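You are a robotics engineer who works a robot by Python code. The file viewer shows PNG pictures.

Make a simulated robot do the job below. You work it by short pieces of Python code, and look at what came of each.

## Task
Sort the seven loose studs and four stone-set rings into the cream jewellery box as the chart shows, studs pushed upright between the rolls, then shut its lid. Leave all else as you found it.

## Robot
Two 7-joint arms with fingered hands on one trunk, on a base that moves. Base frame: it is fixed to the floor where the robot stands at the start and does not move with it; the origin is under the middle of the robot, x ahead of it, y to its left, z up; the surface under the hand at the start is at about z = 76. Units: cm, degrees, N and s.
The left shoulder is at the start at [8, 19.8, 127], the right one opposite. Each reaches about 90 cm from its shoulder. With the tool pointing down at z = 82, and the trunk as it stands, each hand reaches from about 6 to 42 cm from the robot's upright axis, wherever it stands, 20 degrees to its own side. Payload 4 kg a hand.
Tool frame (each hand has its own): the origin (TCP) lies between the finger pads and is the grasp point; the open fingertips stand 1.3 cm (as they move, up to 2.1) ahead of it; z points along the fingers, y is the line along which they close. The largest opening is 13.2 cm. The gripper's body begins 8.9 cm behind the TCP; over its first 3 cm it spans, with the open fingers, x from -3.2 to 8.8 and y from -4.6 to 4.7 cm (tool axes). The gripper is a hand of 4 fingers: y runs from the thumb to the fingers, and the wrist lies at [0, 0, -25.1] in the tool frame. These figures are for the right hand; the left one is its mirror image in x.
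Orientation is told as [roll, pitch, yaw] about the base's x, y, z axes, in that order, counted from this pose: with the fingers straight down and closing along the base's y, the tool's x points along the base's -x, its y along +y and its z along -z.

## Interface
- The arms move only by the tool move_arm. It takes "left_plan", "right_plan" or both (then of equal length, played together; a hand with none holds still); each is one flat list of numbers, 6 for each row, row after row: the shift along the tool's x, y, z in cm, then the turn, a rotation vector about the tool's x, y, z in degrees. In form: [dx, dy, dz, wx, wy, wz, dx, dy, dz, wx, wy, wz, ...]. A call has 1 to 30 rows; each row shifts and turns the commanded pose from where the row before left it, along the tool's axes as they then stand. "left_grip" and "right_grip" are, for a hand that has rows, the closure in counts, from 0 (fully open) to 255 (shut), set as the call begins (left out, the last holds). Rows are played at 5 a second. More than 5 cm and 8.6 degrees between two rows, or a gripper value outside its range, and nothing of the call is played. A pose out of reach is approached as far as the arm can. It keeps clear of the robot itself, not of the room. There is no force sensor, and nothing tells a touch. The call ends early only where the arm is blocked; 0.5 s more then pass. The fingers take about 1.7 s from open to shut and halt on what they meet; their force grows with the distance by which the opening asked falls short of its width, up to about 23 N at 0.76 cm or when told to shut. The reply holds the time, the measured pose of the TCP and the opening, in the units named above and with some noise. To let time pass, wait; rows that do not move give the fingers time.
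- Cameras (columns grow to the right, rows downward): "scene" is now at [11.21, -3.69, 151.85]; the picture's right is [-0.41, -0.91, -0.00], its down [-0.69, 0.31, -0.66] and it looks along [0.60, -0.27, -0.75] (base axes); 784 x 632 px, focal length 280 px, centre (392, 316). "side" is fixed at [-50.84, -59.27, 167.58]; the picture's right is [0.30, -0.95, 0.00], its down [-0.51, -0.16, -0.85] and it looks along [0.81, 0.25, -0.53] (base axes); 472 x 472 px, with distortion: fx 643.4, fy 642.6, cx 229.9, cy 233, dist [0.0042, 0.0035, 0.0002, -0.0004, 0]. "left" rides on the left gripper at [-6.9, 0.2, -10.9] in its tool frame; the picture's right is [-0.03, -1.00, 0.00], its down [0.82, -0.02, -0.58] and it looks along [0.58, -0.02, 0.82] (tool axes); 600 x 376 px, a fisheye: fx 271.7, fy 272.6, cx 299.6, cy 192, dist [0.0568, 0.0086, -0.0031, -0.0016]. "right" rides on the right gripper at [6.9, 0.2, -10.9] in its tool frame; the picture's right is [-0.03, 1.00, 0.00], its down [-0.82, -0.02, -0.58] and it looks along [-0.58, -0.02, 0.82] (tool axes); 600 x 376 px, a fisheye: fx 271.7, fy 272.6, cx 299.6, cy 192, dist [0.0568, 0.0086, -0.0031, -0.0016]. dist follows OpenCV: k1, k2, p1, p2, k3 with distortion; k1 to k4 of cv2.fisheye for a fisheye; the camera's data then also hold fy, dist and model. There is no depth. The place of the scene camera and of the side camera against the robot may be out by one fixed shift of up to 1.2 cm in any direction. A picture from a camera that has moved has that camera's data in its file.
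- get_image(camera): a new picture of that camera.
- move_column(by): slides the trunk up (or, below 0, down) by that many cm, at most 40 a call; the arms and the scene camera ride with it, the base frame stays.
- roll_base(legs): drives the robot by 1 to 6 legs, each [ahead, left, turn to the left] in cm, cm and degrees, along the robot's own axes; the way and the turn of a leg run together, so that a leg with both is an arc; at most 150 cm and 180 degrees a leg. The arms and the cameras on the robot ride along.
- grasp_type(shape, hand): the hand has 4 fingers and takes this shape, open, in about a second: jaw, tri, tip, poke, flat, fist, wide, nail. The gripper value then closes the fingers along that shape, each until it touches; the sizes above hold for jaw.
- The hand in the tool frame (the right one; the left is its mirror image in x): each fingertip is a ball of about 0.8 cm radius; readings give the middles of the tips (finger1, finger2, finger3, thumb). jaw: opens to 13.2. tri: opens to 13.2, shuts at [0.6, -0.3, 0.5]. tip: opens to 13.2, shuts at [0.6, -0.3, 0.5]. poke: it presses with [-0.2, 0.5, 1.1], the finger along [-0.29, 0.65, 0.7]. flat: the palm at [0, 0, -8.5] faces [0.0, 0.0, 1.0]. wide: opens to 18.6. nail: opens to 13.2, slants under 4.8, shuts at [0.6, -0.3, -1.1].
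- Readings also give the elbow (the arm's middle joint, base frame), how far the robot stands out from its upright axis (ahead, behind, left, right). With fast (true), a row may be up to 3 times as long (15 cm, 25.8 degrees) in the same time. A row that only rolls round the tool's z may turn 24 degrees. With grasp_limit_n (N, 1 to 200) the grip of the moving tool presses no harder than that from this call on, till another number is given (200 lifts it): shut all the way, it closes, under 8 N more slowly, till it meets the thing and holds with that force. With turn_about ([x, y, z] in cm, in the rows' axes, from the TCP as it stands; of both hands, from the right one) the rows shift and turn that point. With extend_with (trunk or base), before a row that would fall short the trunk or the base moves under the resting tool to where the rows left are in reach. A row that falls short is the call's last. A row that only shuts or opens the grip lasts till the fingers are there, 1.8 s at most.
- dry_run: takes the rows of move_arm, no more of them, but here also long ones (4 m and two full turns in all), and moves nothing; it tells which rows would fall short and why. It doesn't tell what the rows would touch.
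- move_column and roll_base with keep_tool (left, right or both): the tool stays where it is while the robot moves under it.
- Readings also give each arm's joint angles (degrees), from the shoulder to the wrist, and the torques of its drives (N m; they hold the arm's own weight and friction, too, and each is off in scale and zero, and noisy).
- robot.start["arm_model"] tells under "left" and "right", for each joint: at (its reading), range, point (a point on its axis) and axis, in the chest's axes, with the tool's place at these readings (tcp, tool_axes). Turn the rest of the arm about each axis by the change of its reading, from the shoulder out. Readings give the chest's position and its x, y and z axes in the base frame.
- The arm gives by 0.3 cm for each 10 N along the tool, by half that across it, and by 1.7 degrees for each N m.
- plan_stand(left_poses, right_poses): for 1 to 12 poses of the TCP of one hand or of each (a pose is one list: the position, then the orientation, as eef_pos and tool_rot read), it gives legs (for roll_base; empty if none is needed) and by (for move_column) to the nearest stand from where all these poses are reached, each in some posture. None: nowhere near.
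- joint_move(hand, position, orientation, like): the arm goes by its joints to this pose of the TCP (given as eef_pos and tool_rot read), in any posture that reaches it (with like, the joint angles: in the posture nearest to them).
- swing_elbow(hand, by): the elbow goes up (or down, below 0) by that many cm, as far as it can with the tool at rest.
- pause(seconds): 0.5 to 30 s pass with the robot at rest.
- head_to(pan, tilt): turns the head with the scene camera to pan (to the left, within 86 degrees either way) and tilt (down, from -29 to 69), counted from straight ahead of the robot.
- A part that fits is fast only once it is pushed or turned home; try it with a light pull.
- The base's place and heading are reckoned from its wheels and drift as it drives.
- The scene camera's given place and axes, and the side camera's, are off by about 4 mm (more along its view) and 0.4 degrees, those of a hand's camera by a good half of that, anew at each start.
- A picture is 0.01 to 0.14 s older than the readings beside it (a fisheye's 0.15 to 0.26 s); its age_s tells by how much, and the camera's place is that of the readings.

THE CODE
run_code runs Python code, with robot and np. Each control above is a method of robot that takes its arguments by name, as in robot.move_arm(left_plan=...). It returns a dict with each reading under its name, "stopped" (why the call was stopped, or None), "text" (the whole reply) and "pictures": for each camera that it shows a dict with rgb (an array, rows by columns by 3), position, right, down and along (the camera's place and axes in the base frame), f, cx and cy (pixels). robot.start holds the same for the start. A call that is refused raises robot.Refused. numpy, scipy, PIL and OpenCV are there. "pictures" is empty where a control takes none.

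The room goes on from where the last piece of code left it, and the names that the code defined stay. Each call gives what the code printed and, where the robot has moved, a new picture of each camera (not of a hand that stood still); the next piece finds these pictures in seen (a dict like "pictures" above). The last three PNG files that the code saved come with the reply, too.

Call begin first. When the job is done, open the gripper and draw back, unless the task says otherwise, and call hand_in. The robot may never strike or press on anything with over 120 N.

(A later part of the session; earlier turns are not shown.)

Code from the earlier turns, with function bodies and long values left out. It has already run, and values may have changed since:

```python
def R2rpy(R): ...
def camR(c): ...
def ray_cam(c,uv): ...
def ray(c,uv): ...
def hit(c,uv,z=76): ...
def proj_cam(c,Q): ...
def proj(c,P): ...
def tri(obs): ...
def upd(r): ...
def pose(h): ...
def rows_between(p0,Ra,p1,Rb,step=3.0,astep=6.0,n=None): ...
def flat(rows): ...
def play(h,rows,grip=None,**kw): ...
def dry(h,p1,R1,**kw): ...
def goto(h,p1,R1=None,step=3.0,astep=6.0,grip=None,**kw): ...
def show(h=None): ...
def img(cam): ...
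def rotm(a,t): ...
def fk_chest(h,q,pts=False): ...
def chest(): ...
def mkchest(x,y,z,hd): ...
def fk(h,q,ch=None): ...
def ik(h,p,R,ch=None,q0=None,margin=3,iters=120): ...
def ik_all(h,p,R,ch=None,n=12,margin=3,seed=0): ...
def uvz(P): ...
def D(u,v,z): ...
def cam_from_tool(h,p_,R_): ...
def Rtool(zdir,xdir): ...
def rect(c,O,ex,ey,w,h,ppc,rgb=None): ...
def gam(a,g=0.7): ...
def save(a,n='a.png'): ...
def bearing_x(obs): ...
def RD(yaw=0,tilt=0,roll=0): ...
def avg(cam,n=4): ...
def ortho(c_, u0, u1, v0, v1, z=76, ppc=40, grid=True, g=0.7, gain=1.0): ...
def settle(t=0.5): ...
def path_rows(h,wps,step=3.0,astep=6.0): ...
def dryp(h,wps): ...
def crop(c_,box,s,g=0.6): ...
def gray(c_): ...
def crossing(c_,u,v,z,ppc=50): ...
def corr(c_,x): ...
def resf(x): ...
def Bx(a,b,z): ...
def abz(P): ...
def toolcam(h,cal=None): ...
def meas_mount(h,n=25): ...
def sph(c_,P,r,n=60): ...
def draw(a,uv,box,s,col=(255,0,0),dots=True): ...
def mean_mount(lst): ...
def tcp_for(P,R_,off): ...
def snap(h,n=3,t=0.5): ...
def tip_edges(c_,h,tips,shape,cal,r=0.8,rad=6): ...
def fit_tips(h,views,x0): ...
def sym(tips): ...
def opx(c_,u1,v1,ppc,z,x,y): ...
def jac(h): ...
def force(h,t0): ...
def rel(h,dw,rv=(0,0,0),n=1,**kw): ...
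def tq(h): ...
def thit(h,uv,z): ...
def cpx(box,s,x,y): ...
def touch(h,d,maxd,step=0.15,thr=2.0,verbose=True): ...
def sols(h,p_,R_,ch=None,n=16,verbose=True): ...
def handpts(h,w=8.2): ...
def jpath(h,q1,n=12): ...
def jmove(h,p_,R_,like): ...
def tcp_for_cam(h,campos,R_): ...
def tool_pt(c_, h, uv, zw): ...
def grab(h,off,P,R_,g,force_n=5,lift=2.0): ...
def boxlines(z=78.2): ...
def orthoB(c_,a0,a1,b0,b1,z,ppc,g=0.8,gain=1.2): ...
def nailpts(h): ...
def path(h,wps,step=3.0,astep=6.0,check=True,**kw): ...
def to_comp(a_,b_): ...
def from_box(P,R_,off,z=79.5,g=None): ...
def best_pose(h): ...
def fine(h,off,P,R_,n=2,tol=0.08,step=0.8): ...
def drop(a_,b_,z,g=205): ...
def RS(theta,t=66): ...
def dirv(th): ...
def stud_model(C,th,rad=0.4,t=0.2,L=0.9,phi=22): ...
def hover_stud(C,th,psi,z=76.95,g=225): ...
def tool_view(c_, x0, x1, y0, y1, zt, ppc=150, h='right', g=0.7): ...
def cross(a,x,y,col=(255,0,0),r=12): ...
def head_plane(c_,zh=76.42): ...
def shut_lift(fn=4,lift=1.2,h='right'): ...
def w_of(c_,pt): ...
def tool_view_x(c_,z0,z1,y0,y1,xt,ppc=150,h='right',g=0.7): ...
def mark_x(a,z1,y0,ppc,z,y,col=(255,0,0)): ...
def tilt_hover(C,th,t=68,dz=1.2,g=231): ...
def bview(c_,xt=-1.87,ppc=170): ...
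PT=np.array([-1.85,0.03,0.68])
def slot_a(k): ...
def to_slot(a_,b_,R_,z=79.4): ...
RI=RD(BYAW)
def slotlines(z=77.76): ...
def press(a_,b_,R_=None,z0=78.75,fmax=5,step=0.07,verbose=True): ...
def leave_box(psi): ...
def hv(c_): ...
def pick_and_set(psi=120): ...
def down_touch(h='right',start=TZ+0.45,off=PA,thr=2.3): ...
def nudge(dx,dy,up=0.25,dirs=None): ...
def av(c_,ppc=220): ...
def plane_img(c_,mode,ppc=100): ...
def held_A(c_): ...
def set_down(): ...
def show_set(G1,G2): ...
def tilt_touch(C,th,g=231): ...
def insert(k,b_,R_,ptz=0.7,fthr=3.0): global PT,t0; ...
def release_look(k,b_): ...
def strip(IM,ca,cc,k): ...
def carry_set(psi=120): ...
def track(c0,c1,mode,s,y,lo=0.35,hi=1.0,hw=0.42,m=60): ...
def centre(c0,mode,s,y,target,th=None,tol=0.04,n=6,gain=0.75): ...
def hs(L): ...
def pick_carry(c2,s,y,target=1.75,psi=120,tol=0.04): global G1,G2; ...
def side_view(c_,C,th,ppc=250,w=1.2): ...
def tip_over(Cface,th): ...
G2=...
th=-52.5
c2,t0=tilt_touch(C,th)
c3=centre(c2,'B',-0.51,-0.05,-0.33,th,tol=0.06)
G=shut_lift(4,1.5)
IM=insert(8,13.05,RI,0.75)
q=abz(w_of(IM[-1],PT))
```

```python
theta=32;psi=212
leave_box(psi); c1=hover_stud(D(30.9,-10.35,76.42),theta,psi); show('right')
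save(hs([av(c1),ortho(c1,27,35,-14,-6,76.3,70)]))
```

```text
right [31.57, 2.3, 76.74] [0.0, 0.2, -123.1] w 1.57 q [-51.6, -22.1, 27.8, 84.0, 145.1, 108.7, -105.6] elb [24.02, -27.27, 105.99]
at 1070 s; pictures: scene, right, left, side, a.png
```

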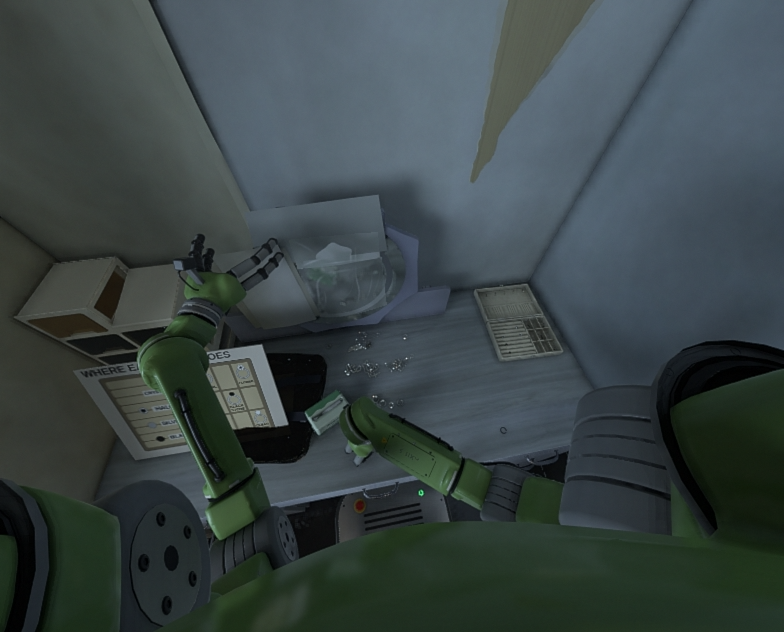

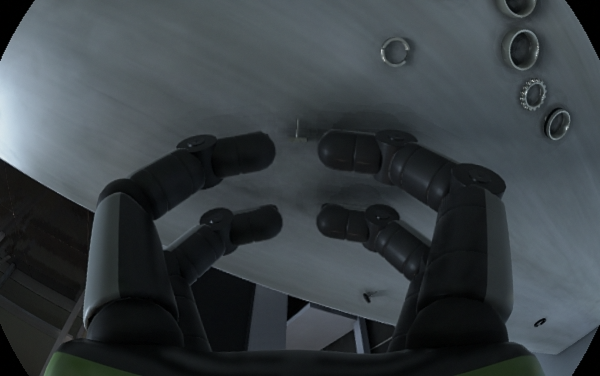

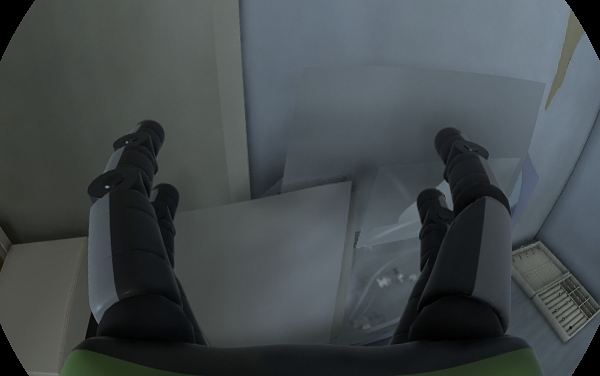

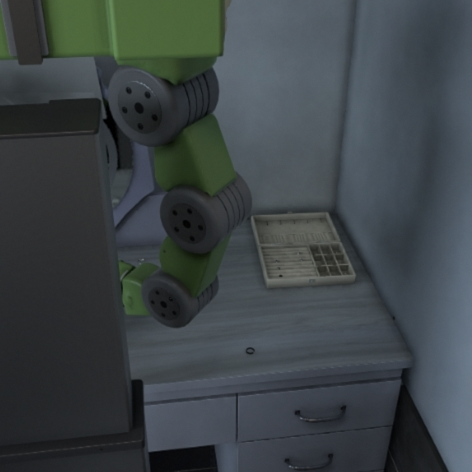

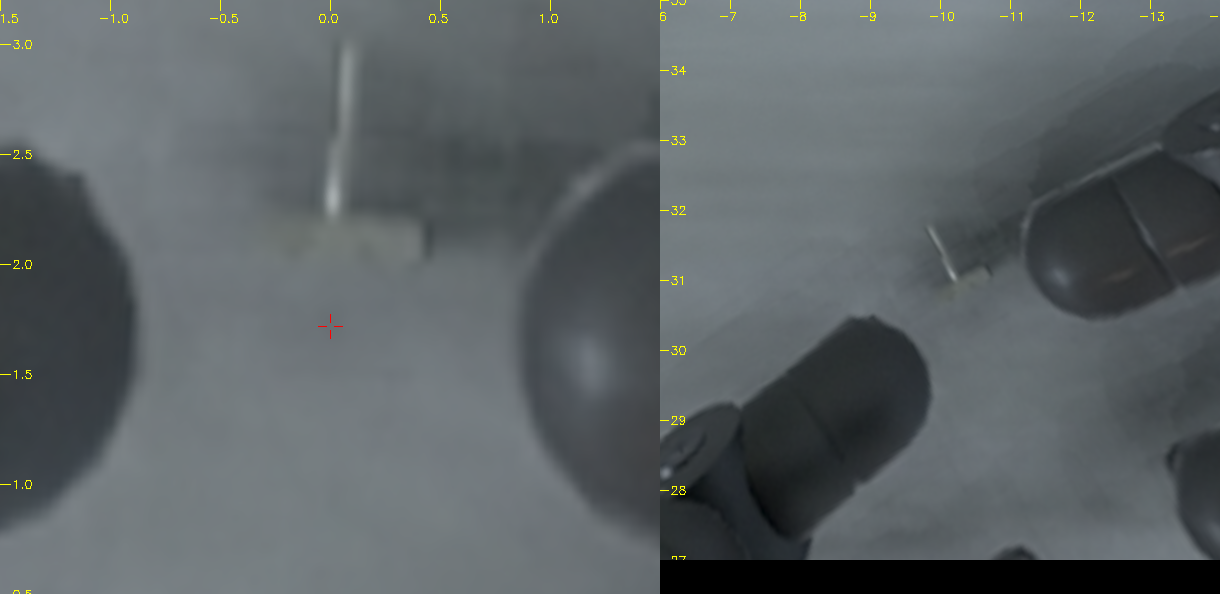

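```python
f,t0=down_touch(); c2=snap('right',4); save(av(c2))
```

```text
touch 76.08:-0.3 75.91:-0.2 75.91:-0.3 75.73:-0.6 75.68:0.5 75.63:0.6 75.62:3.8
at 1079 s; pictures: scene, right, left, side, a.png
```

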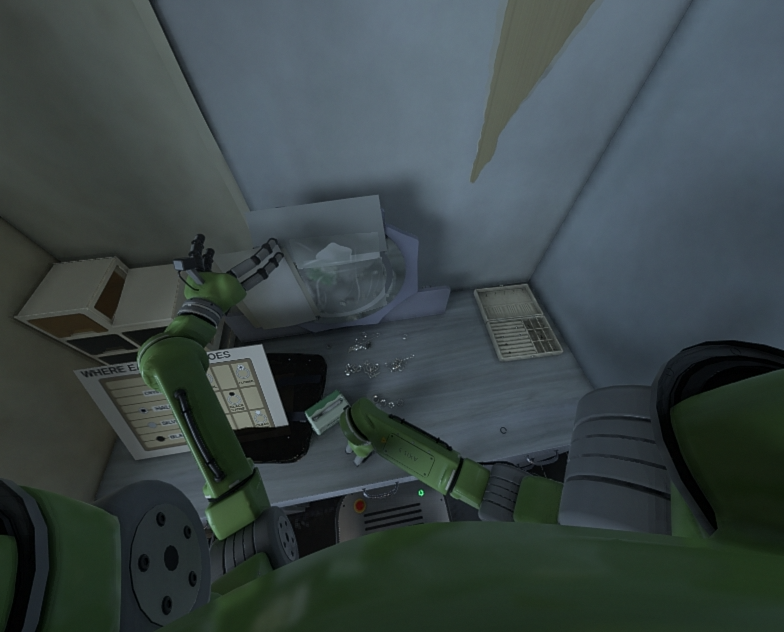

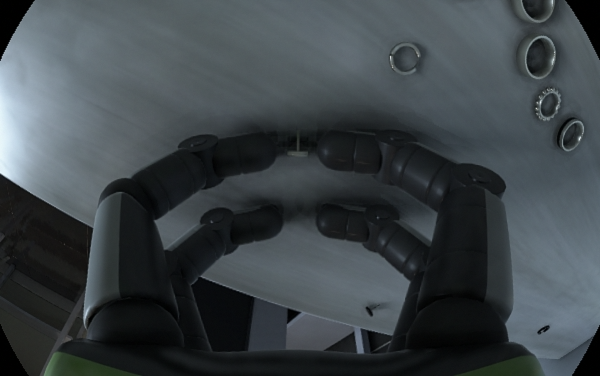

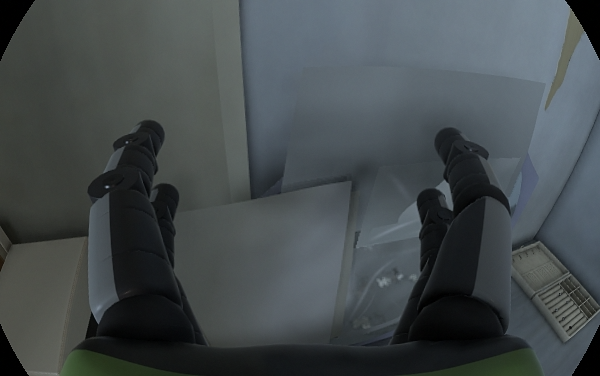

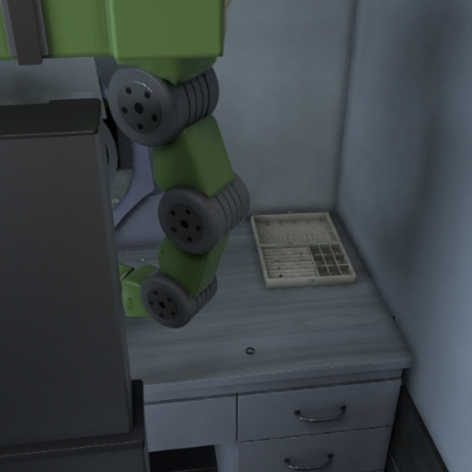

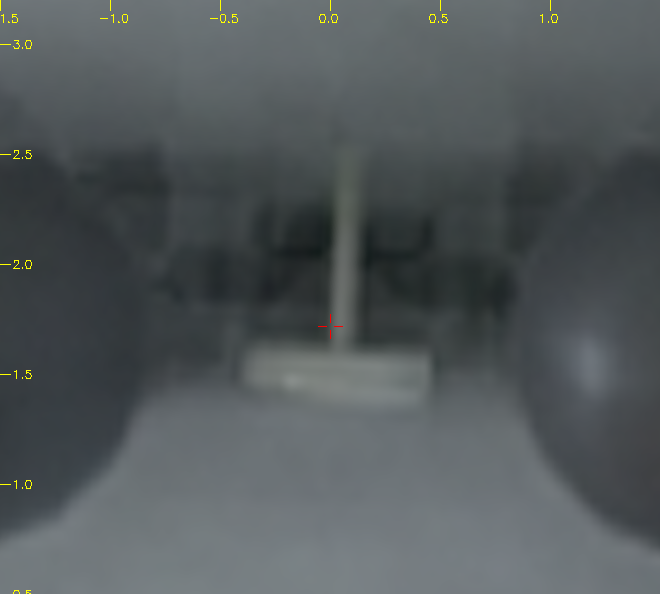

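```python
pick_carry(c2,1.50,0.04,target=1.77,tol=0.06)
```

```text
now 1.88 0.11 q=0.85 F=0.3
now 1.68 -0.13 q=0.92 F=3.2
now 1.88 0.00 q=0.87 F=4.4
now 1.80 0.04 q=0.89 F=3.9
shut [[1.76, 0.96, -1.12], [-1.75, 0.69, -1.2], [-1.75, -0.62, -1.2], [1.76, -0.96, -1.21]]
lifted [[1.77, 0.79, -1.07], [-1.75, 0.69, -1.2], [-1.78, -0.63, -1.01], [1.8, -1.05, -1.08]]
[[1.77, 0.79, -1.07], [-1.75, 0.69, -1.2], [-1.78, -0.63, -1.01], [1.8, -1.05, -1.08]]
touch 76.40:0.0 76.14:-0.0 76.05:0.3 76.05:0.0 76.03:-0.3 75.91:0.8 75.88:1.2 75.72:3.8
at 1114 s; pictures: scene, right, side, a.png
```

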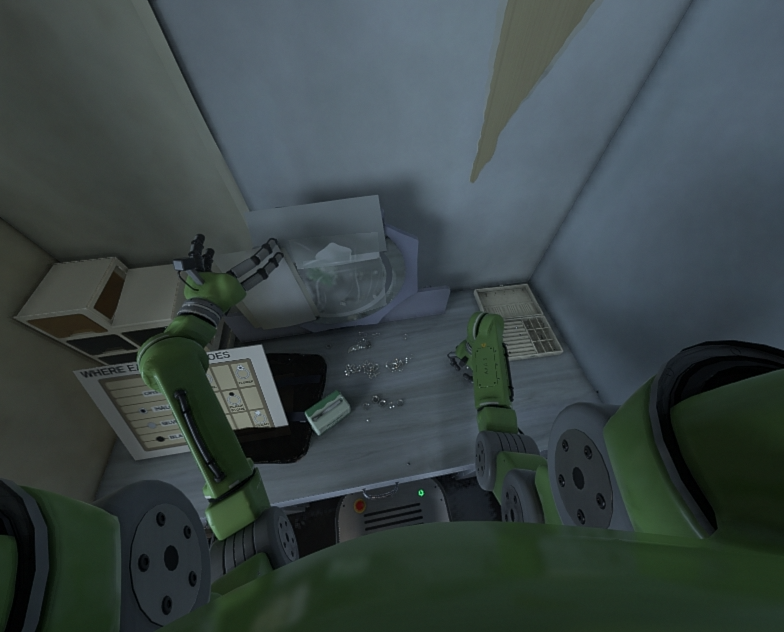

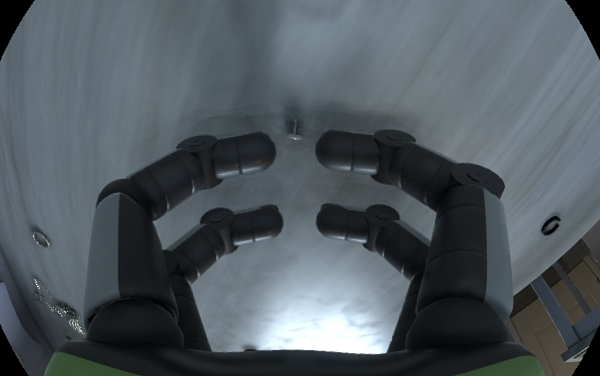

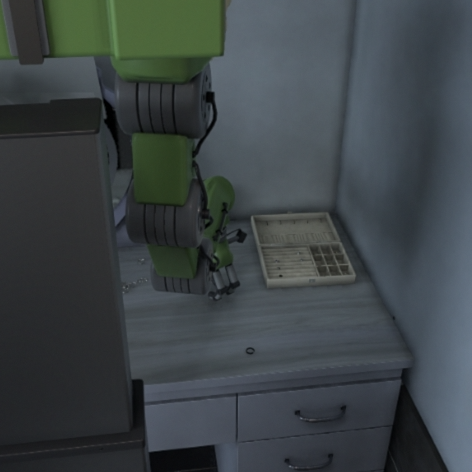

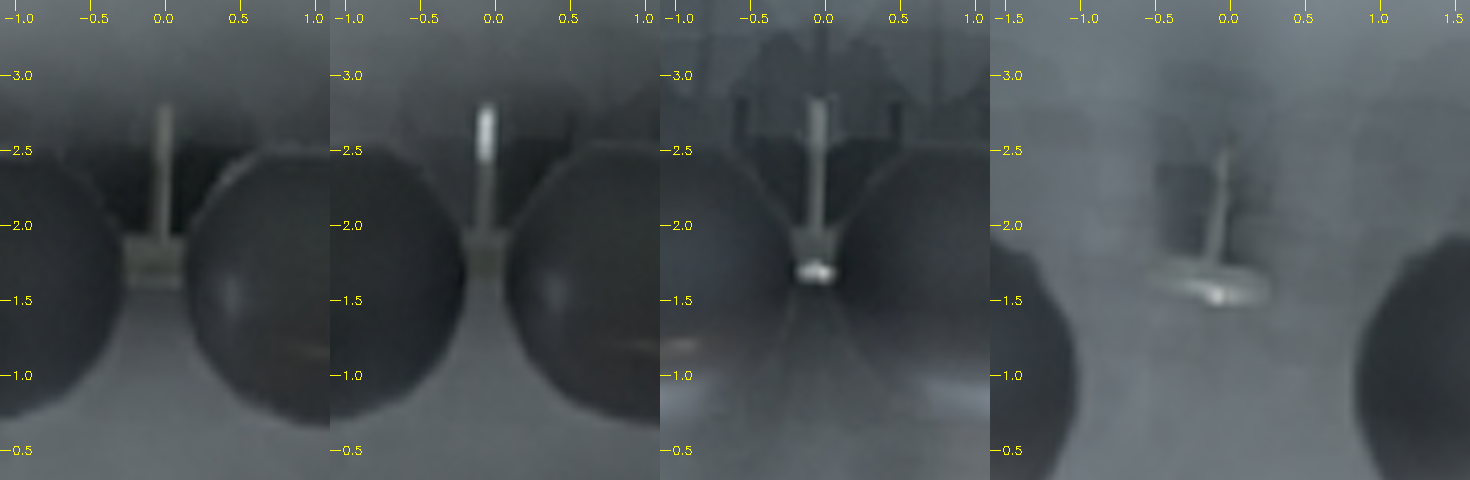

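```python
th=-67
C=w_of(G2[2],[1.62,-0.13,head_plane(G2[2])])+0.0*dirv(th);print(uvz(C))
c2,t0=tilt_touch(C,th); save(bview(c2,ppc=200))
```

```text
[ 46.95 -45.84  76.42]
touch 78.43:0.0 78.16:0.3 78.27:0.5 78.15:0.1 78.15:-0.2 77.96:0.1 78.06:2.4 78.01:5.1
[ 46.99 -45.88  76.52] [-0.61 -1.21 -1.48 -1.28  1.22 -0.12 -0.02]
at 1131 s; pictures: scene, right, side, a.png
```

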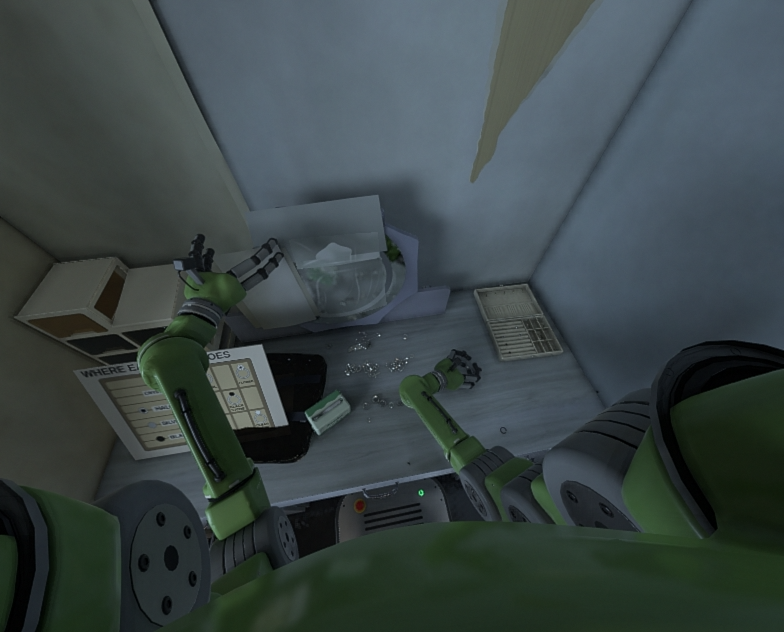

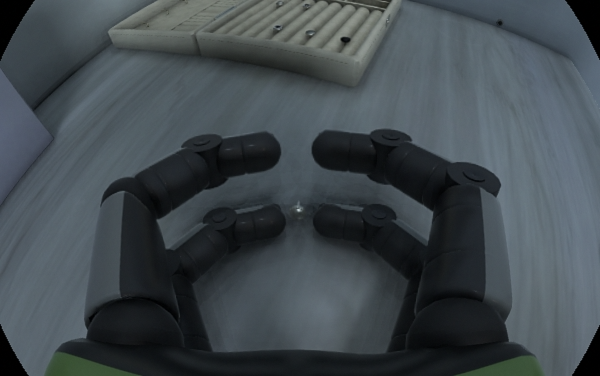

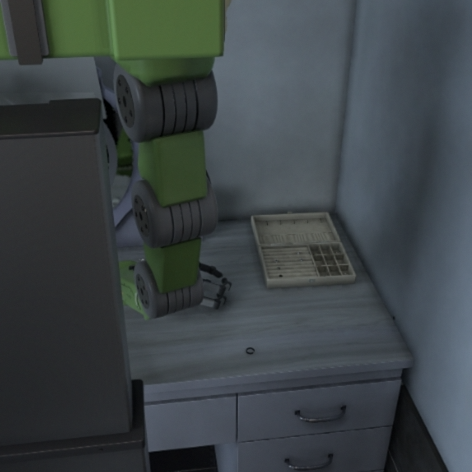

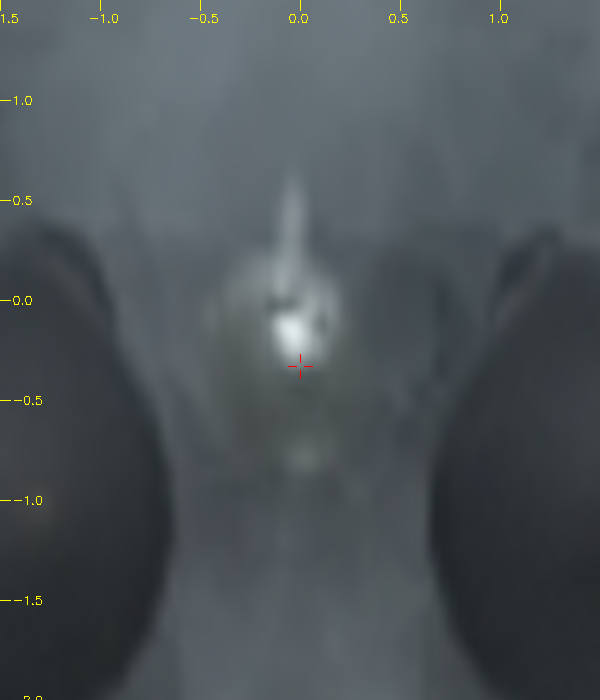

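```python
rel('right',[0,0,0.04]);settle();print(force('right',t0));c3=snap('right',3)
G=shut_lift(4,1.5); save(hs([bview(c_,ppc=150) for c_ in G]))
```

```text
[ 0.33 -1.42  5.01]
shut [[1.78, 0.6, -1.2], [-1.82, 0.81, -0.95], [-1.79, -0.86, -1.02], [1.85, -0.63, -1.12]]
lifted [[1.78, 0.6, -1.2], [-1.82, 0.81, -0.95], [-1.79, -0.86, -1.02], [1.85, -0.63, -1.12]]
at 1137 s; pictures: scene, right, left, side, a.png
```

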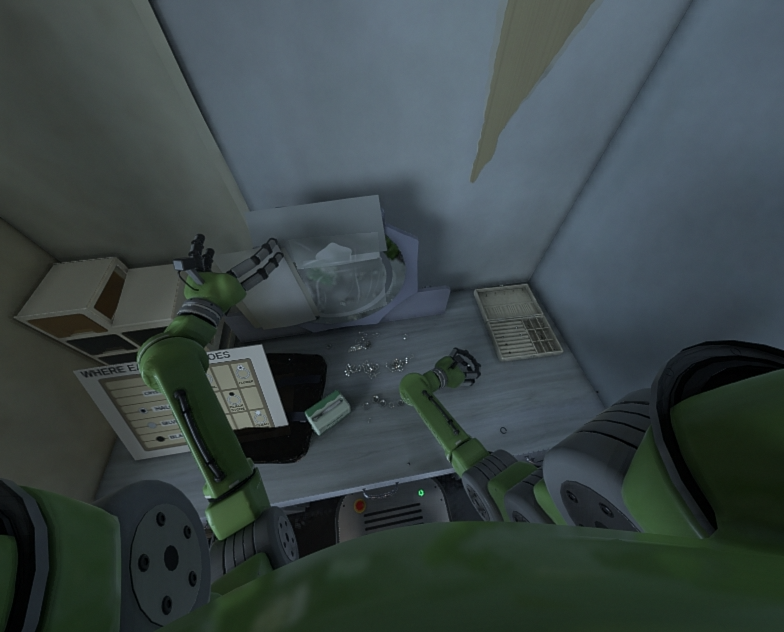

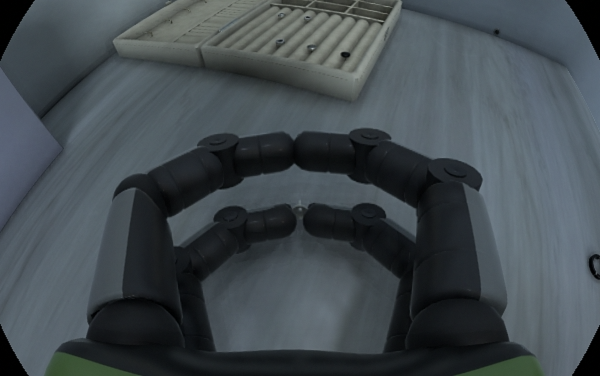

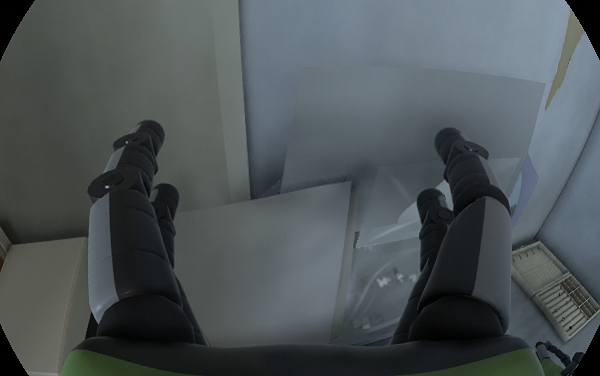

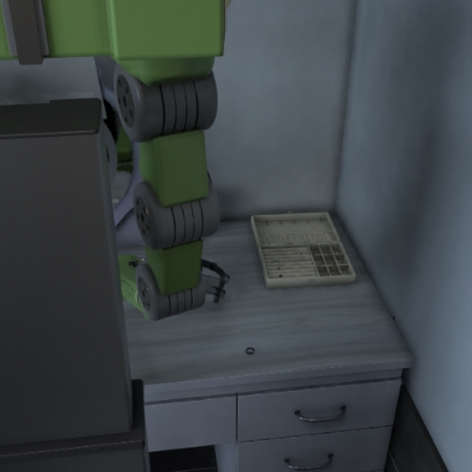

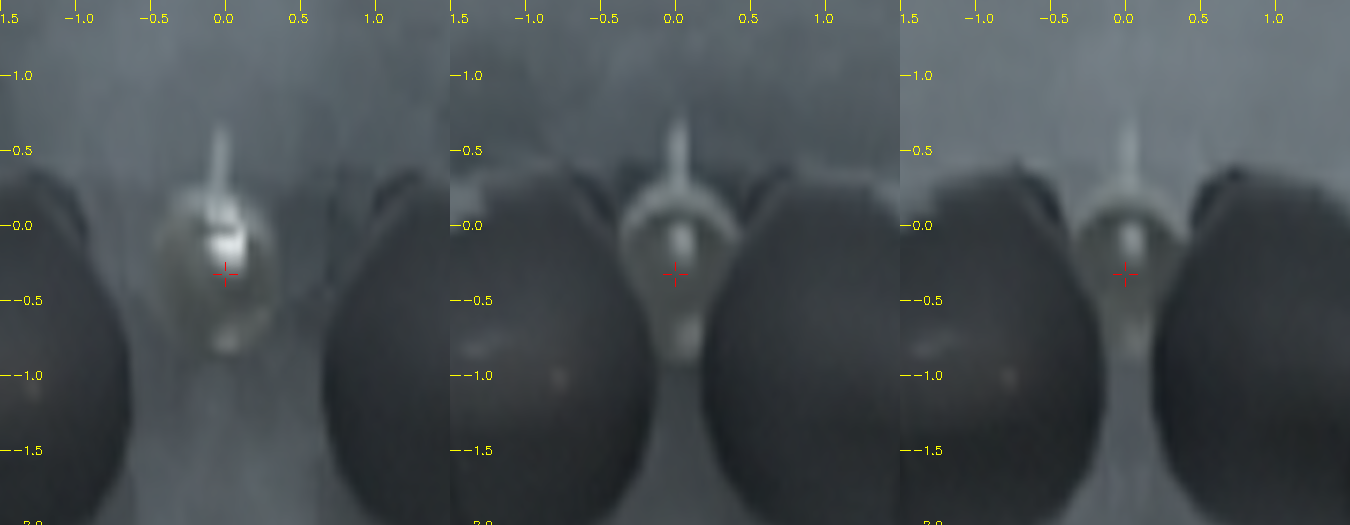

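```python
IM=insert(6,6.95,RI,0.70)
q=abz(w_of(IM[-1],PT));print(q)
if q[2]<77.3:
    ca,cc=release_look(6,6.95); strip(IM,ca,cc,6)
else:
    save(hs([tool_view_x(c_,-1.5,1.5,-0.7,0.7,-1.87,150,g=0.55) for c_ in IM[:7]]))
```

```text
[-2.33  6.93 79.19]
held [ 0.81 -0.86]
[-2.33  7.04 78.29]
-0.19/77.95:0.1 -0.17/77.91:0.1 0.08/77.66:0.3 0.09/77.49:0.3 0.11/77.43:-0.2 0.04/77.37:0.7 0.07/77.23:0.3 0.00/77.05:0.3 0.05/76.96:2.0 0.06/76.96:5.1 [ 0.97 -1.1  -0.9  -1.08]
[-2.24  6.94 76.96]
at 1173 s; pictures: scene, right, left, side, a.png
```

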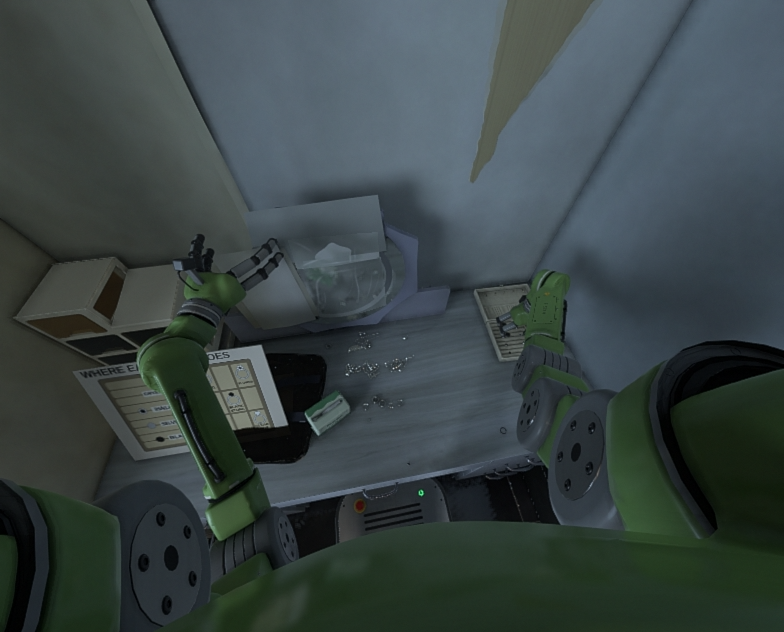

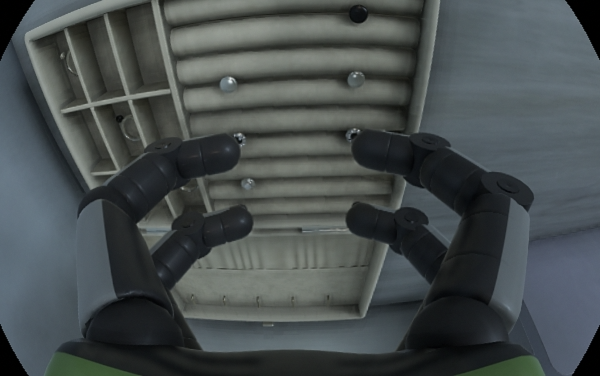

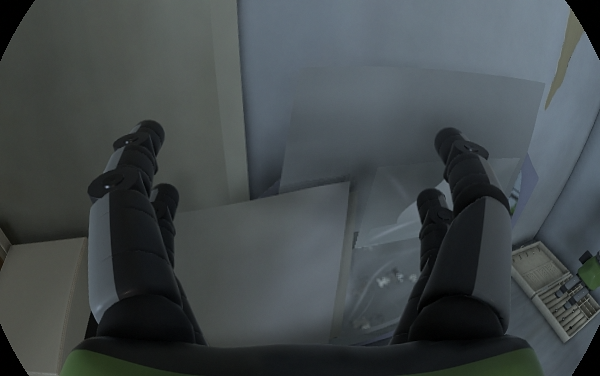

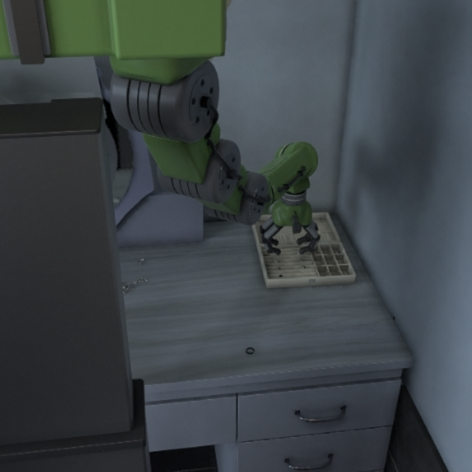

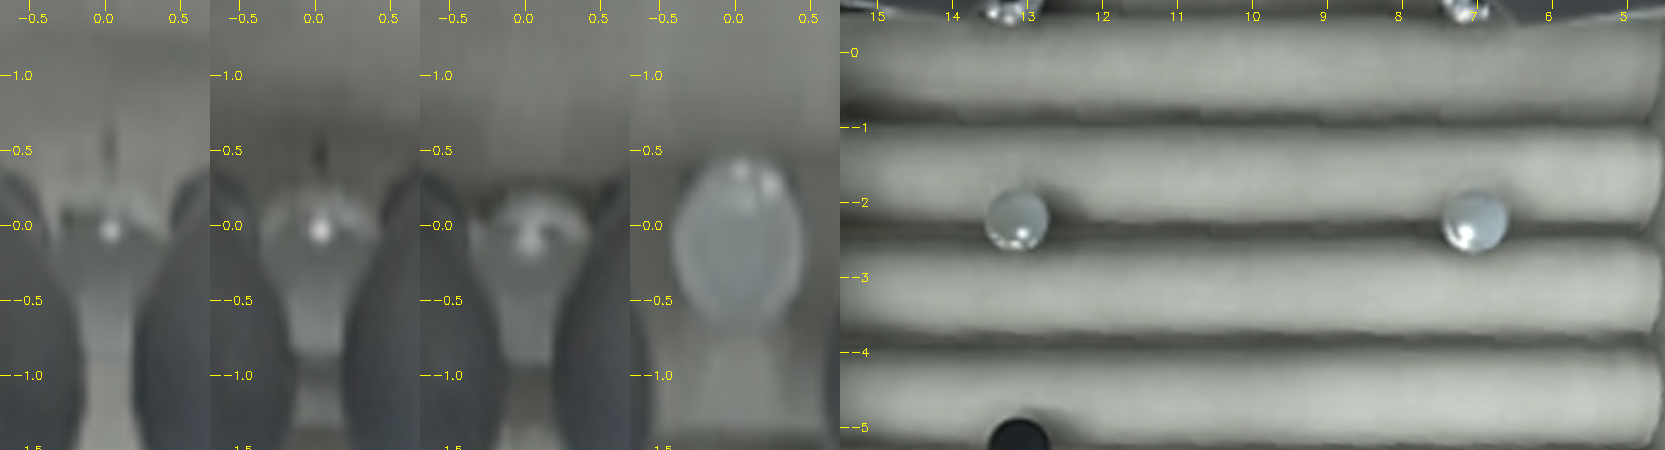

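```python
theta=-38;psi=142
leave_box(psi); c1=hover_stud(D(22.83,-20.88,76.42),theta,psi); show('right')
save(hs([av(c1),ortho(c1,18,27,-25,-16,76.3,66)]))
```

```text
right [27.88, -8.91, 76.56] [-0.3, 0.3, 166.9] w 1.51 q [-54.2, -38.9, 20.7, 103.5, 147.8, 102.5, -29.9] elb [21.91, -38.59, 107.99]
at 1186 s; pictures: scene, right, side, a.png
```

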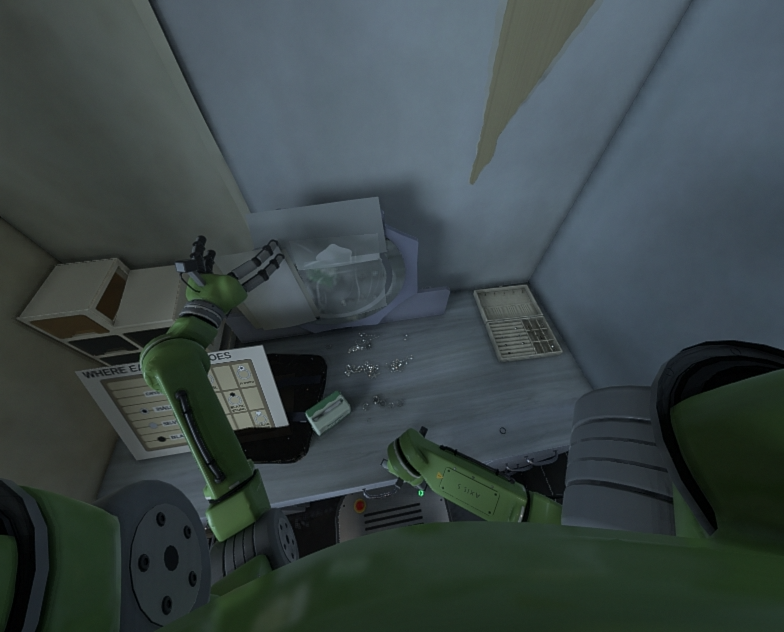

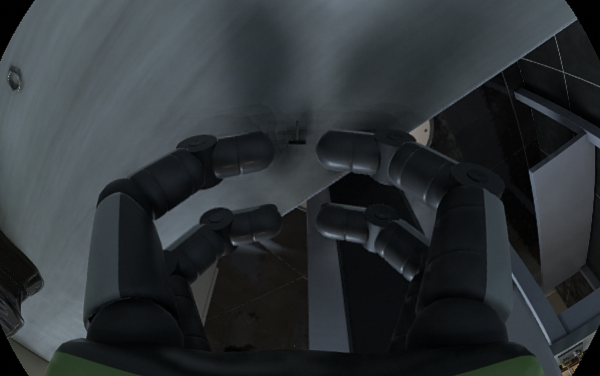

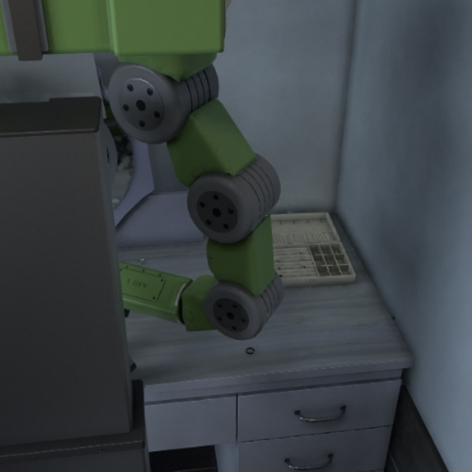

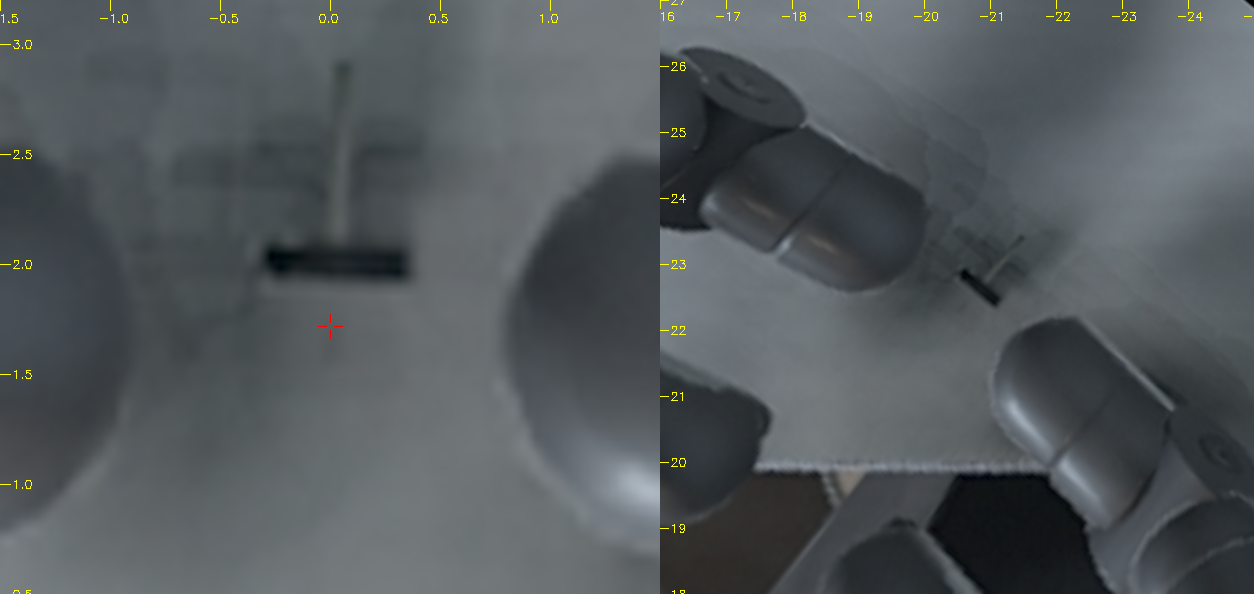

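```python
f,t0=down_touch(); c2=snap('right',4); save(av(c2))
```

```text
touch 75.99:-0.6 75.99:-0.0 75.84:-0.2 75.67:0.5 75.65:-0.1 75.68:-0.0 75.68:1.0 75.65:2.3 75.65:7.4
at 1197 s; pictures: scene, right, left, side, a.png
```

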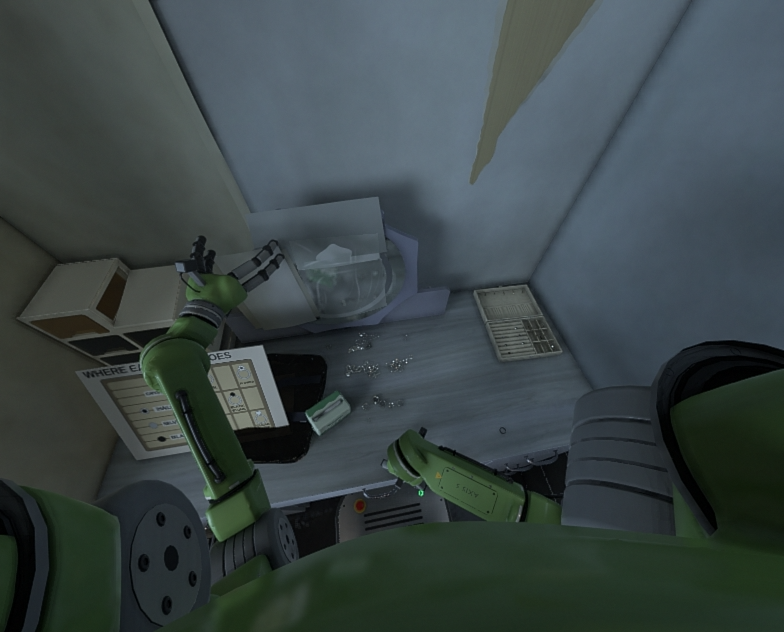

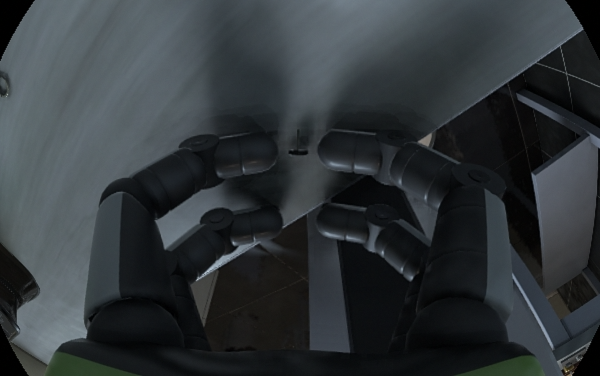

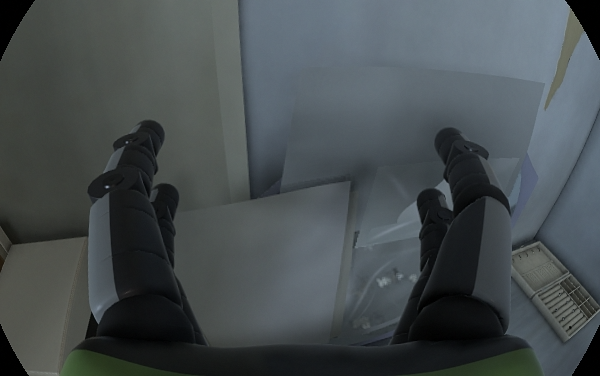

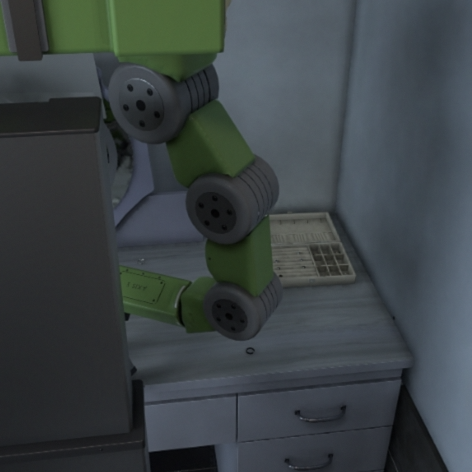

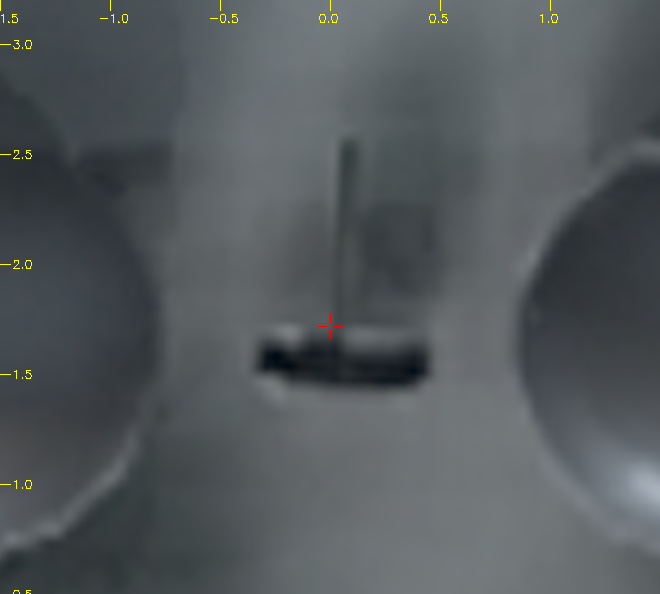

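```python
rel('right',[0,0,0.07]);settle();print(force('right',t0))
pick_carry(c2,1.55,0.06,target=1.77,tol=0.06)
```

```text
[ 0.75 -0.16  7.19]
now 1.94 -0.02 q=0.93 F=4.7
now 1.70 -0.12 q=0.93 F=0.2
now 1.71 0.05 q=0.92 F=2.1
now 1.80 0.09 q=0.91 F=2.4
shut [[1.76, 0.85, -1.08], [-1.77, 0.84, -1.25], [-1.79, -0.67, -1.19], [1.74, -1.01, -1.12]]
lifted [[1.76, 0.85, -1.08], [-1.77, 0.84, -1.25], [-1.79, -0.67, -1.19], [1.74, -1.01, -1.12]]
[[1.76, 0.85, -1.08], [-1.77, 0.84, -1.25], [-1.79, -0.67, -1.19], [1.74, -1.01, -1.12]]
touch 75.90:0.7 75.86:0.8 75.84:2.3
at 1228 s; pictures: scene, right, left, side, a.png
```

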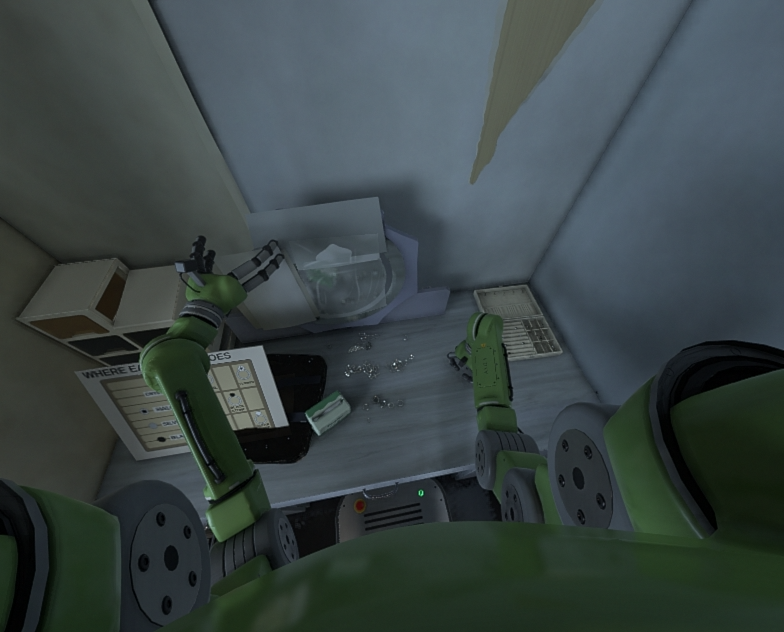

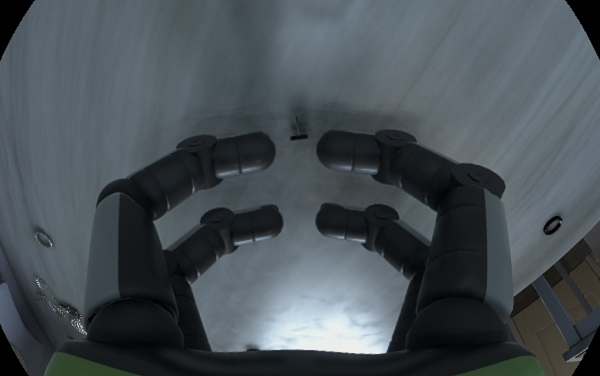

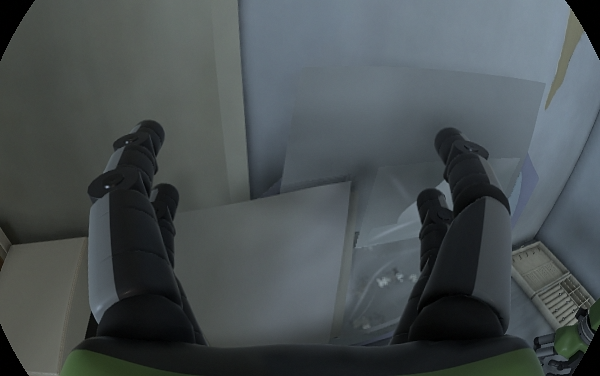

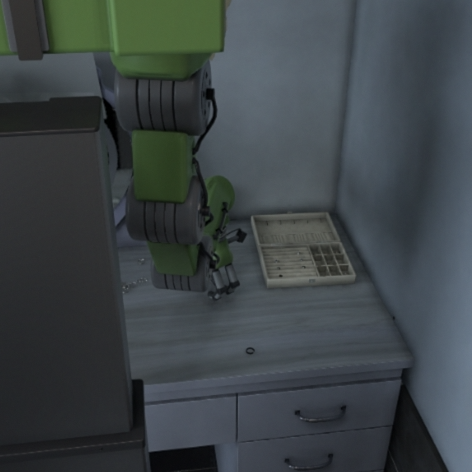

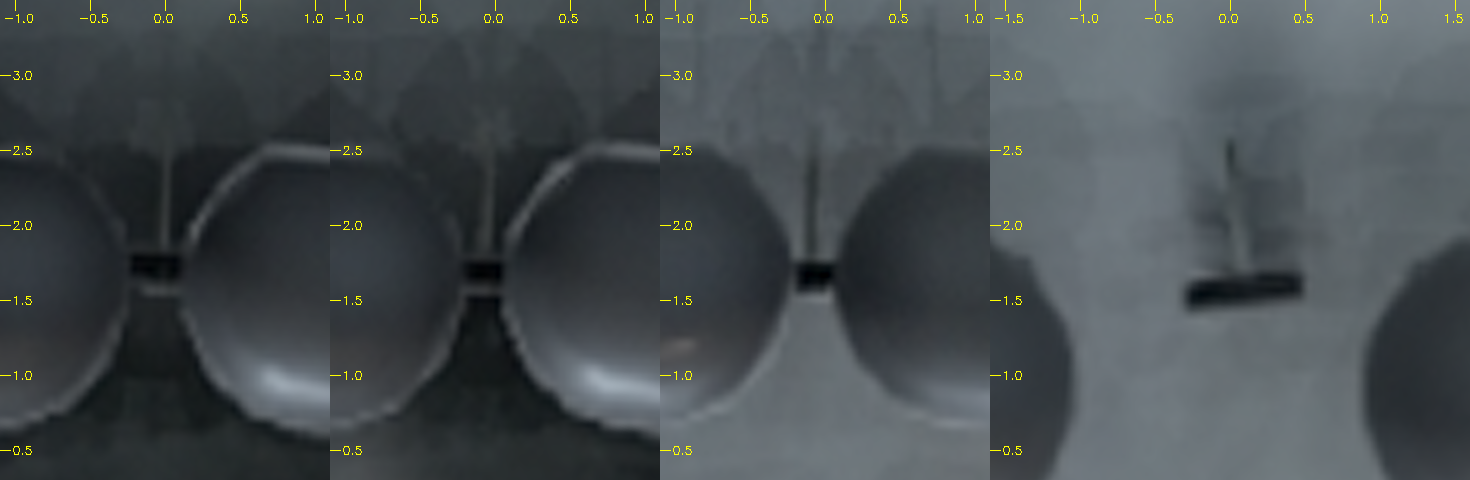

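```python
th=-54.5
C=w_of(G2[2],[1.57,0.09,head_plane(G2[2])])+0.0*dirv(th);print(uvz(C))
c2,t0=tilt_touch(C,th); save(bview(c2,ppc=200))
```

```text
[ 46.88 -45.77  76.42]
touch 78.30:-0.1 78.32:0.2 78.27:1.1 78.05:0.7 78.02:0.7 78.10:3.9
[ 46.95 -45.67  76.55] [-0.12 -0.8  -1.5  -1.54  0.84 -0.2   0.05]
at 1244 s; pictures: scene, right, side, a.png
```

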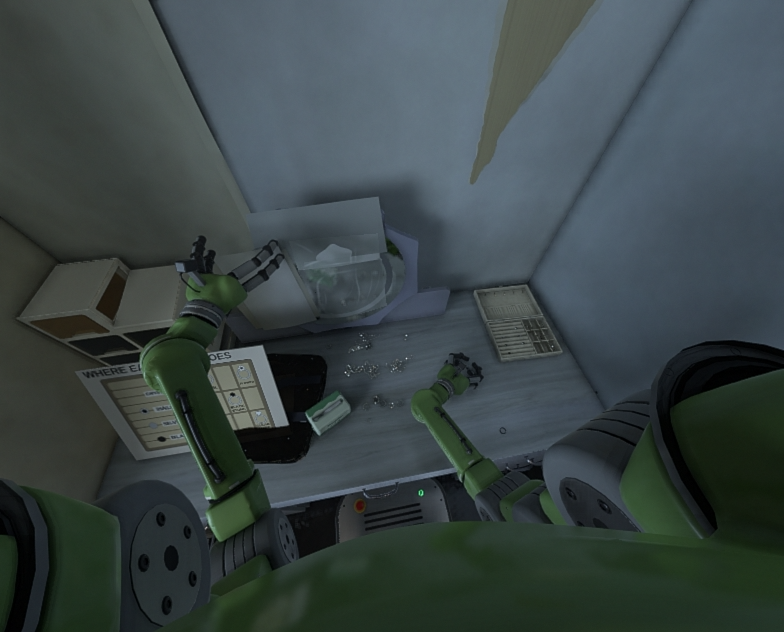

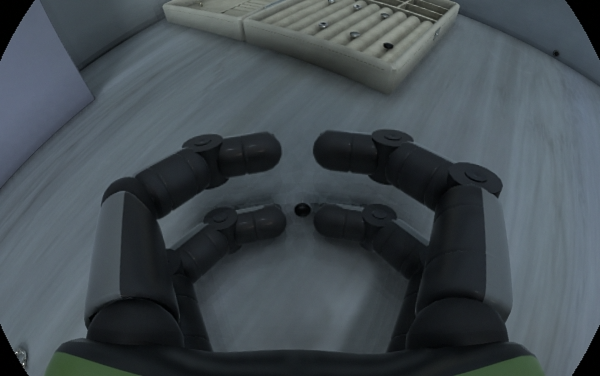

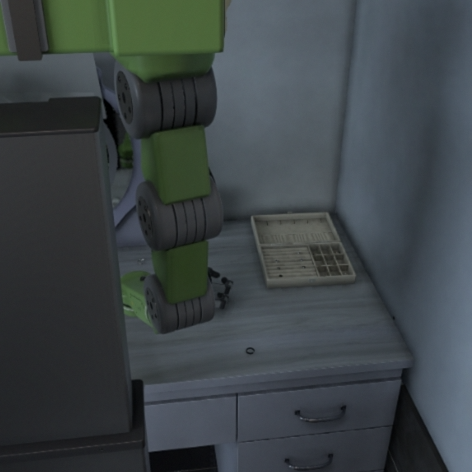

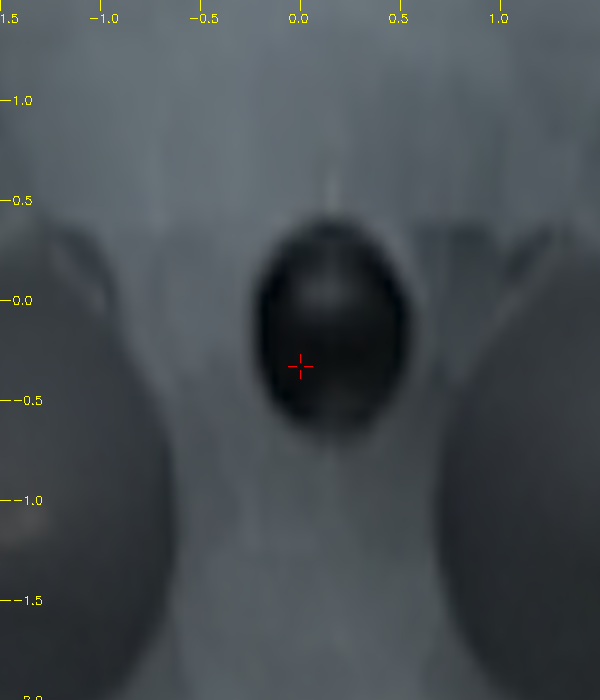

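```python
c3=centre(c2,'B',-0.14,0.16,-0.33,th,tol=0.06);print(c3['ok']);save(bview(c3,ppc=200))
```

```text
now -0.23 -0.06 q=0.96 F=1.8
now -0.26 -0.03 q=0.94 F=2.1
now -0.41 0.03 q=0.95 F=3.5
now -0.30 0.02 q=0.93 F=2.6
True
at 1255 s; pictures: scene, side, a.png
```

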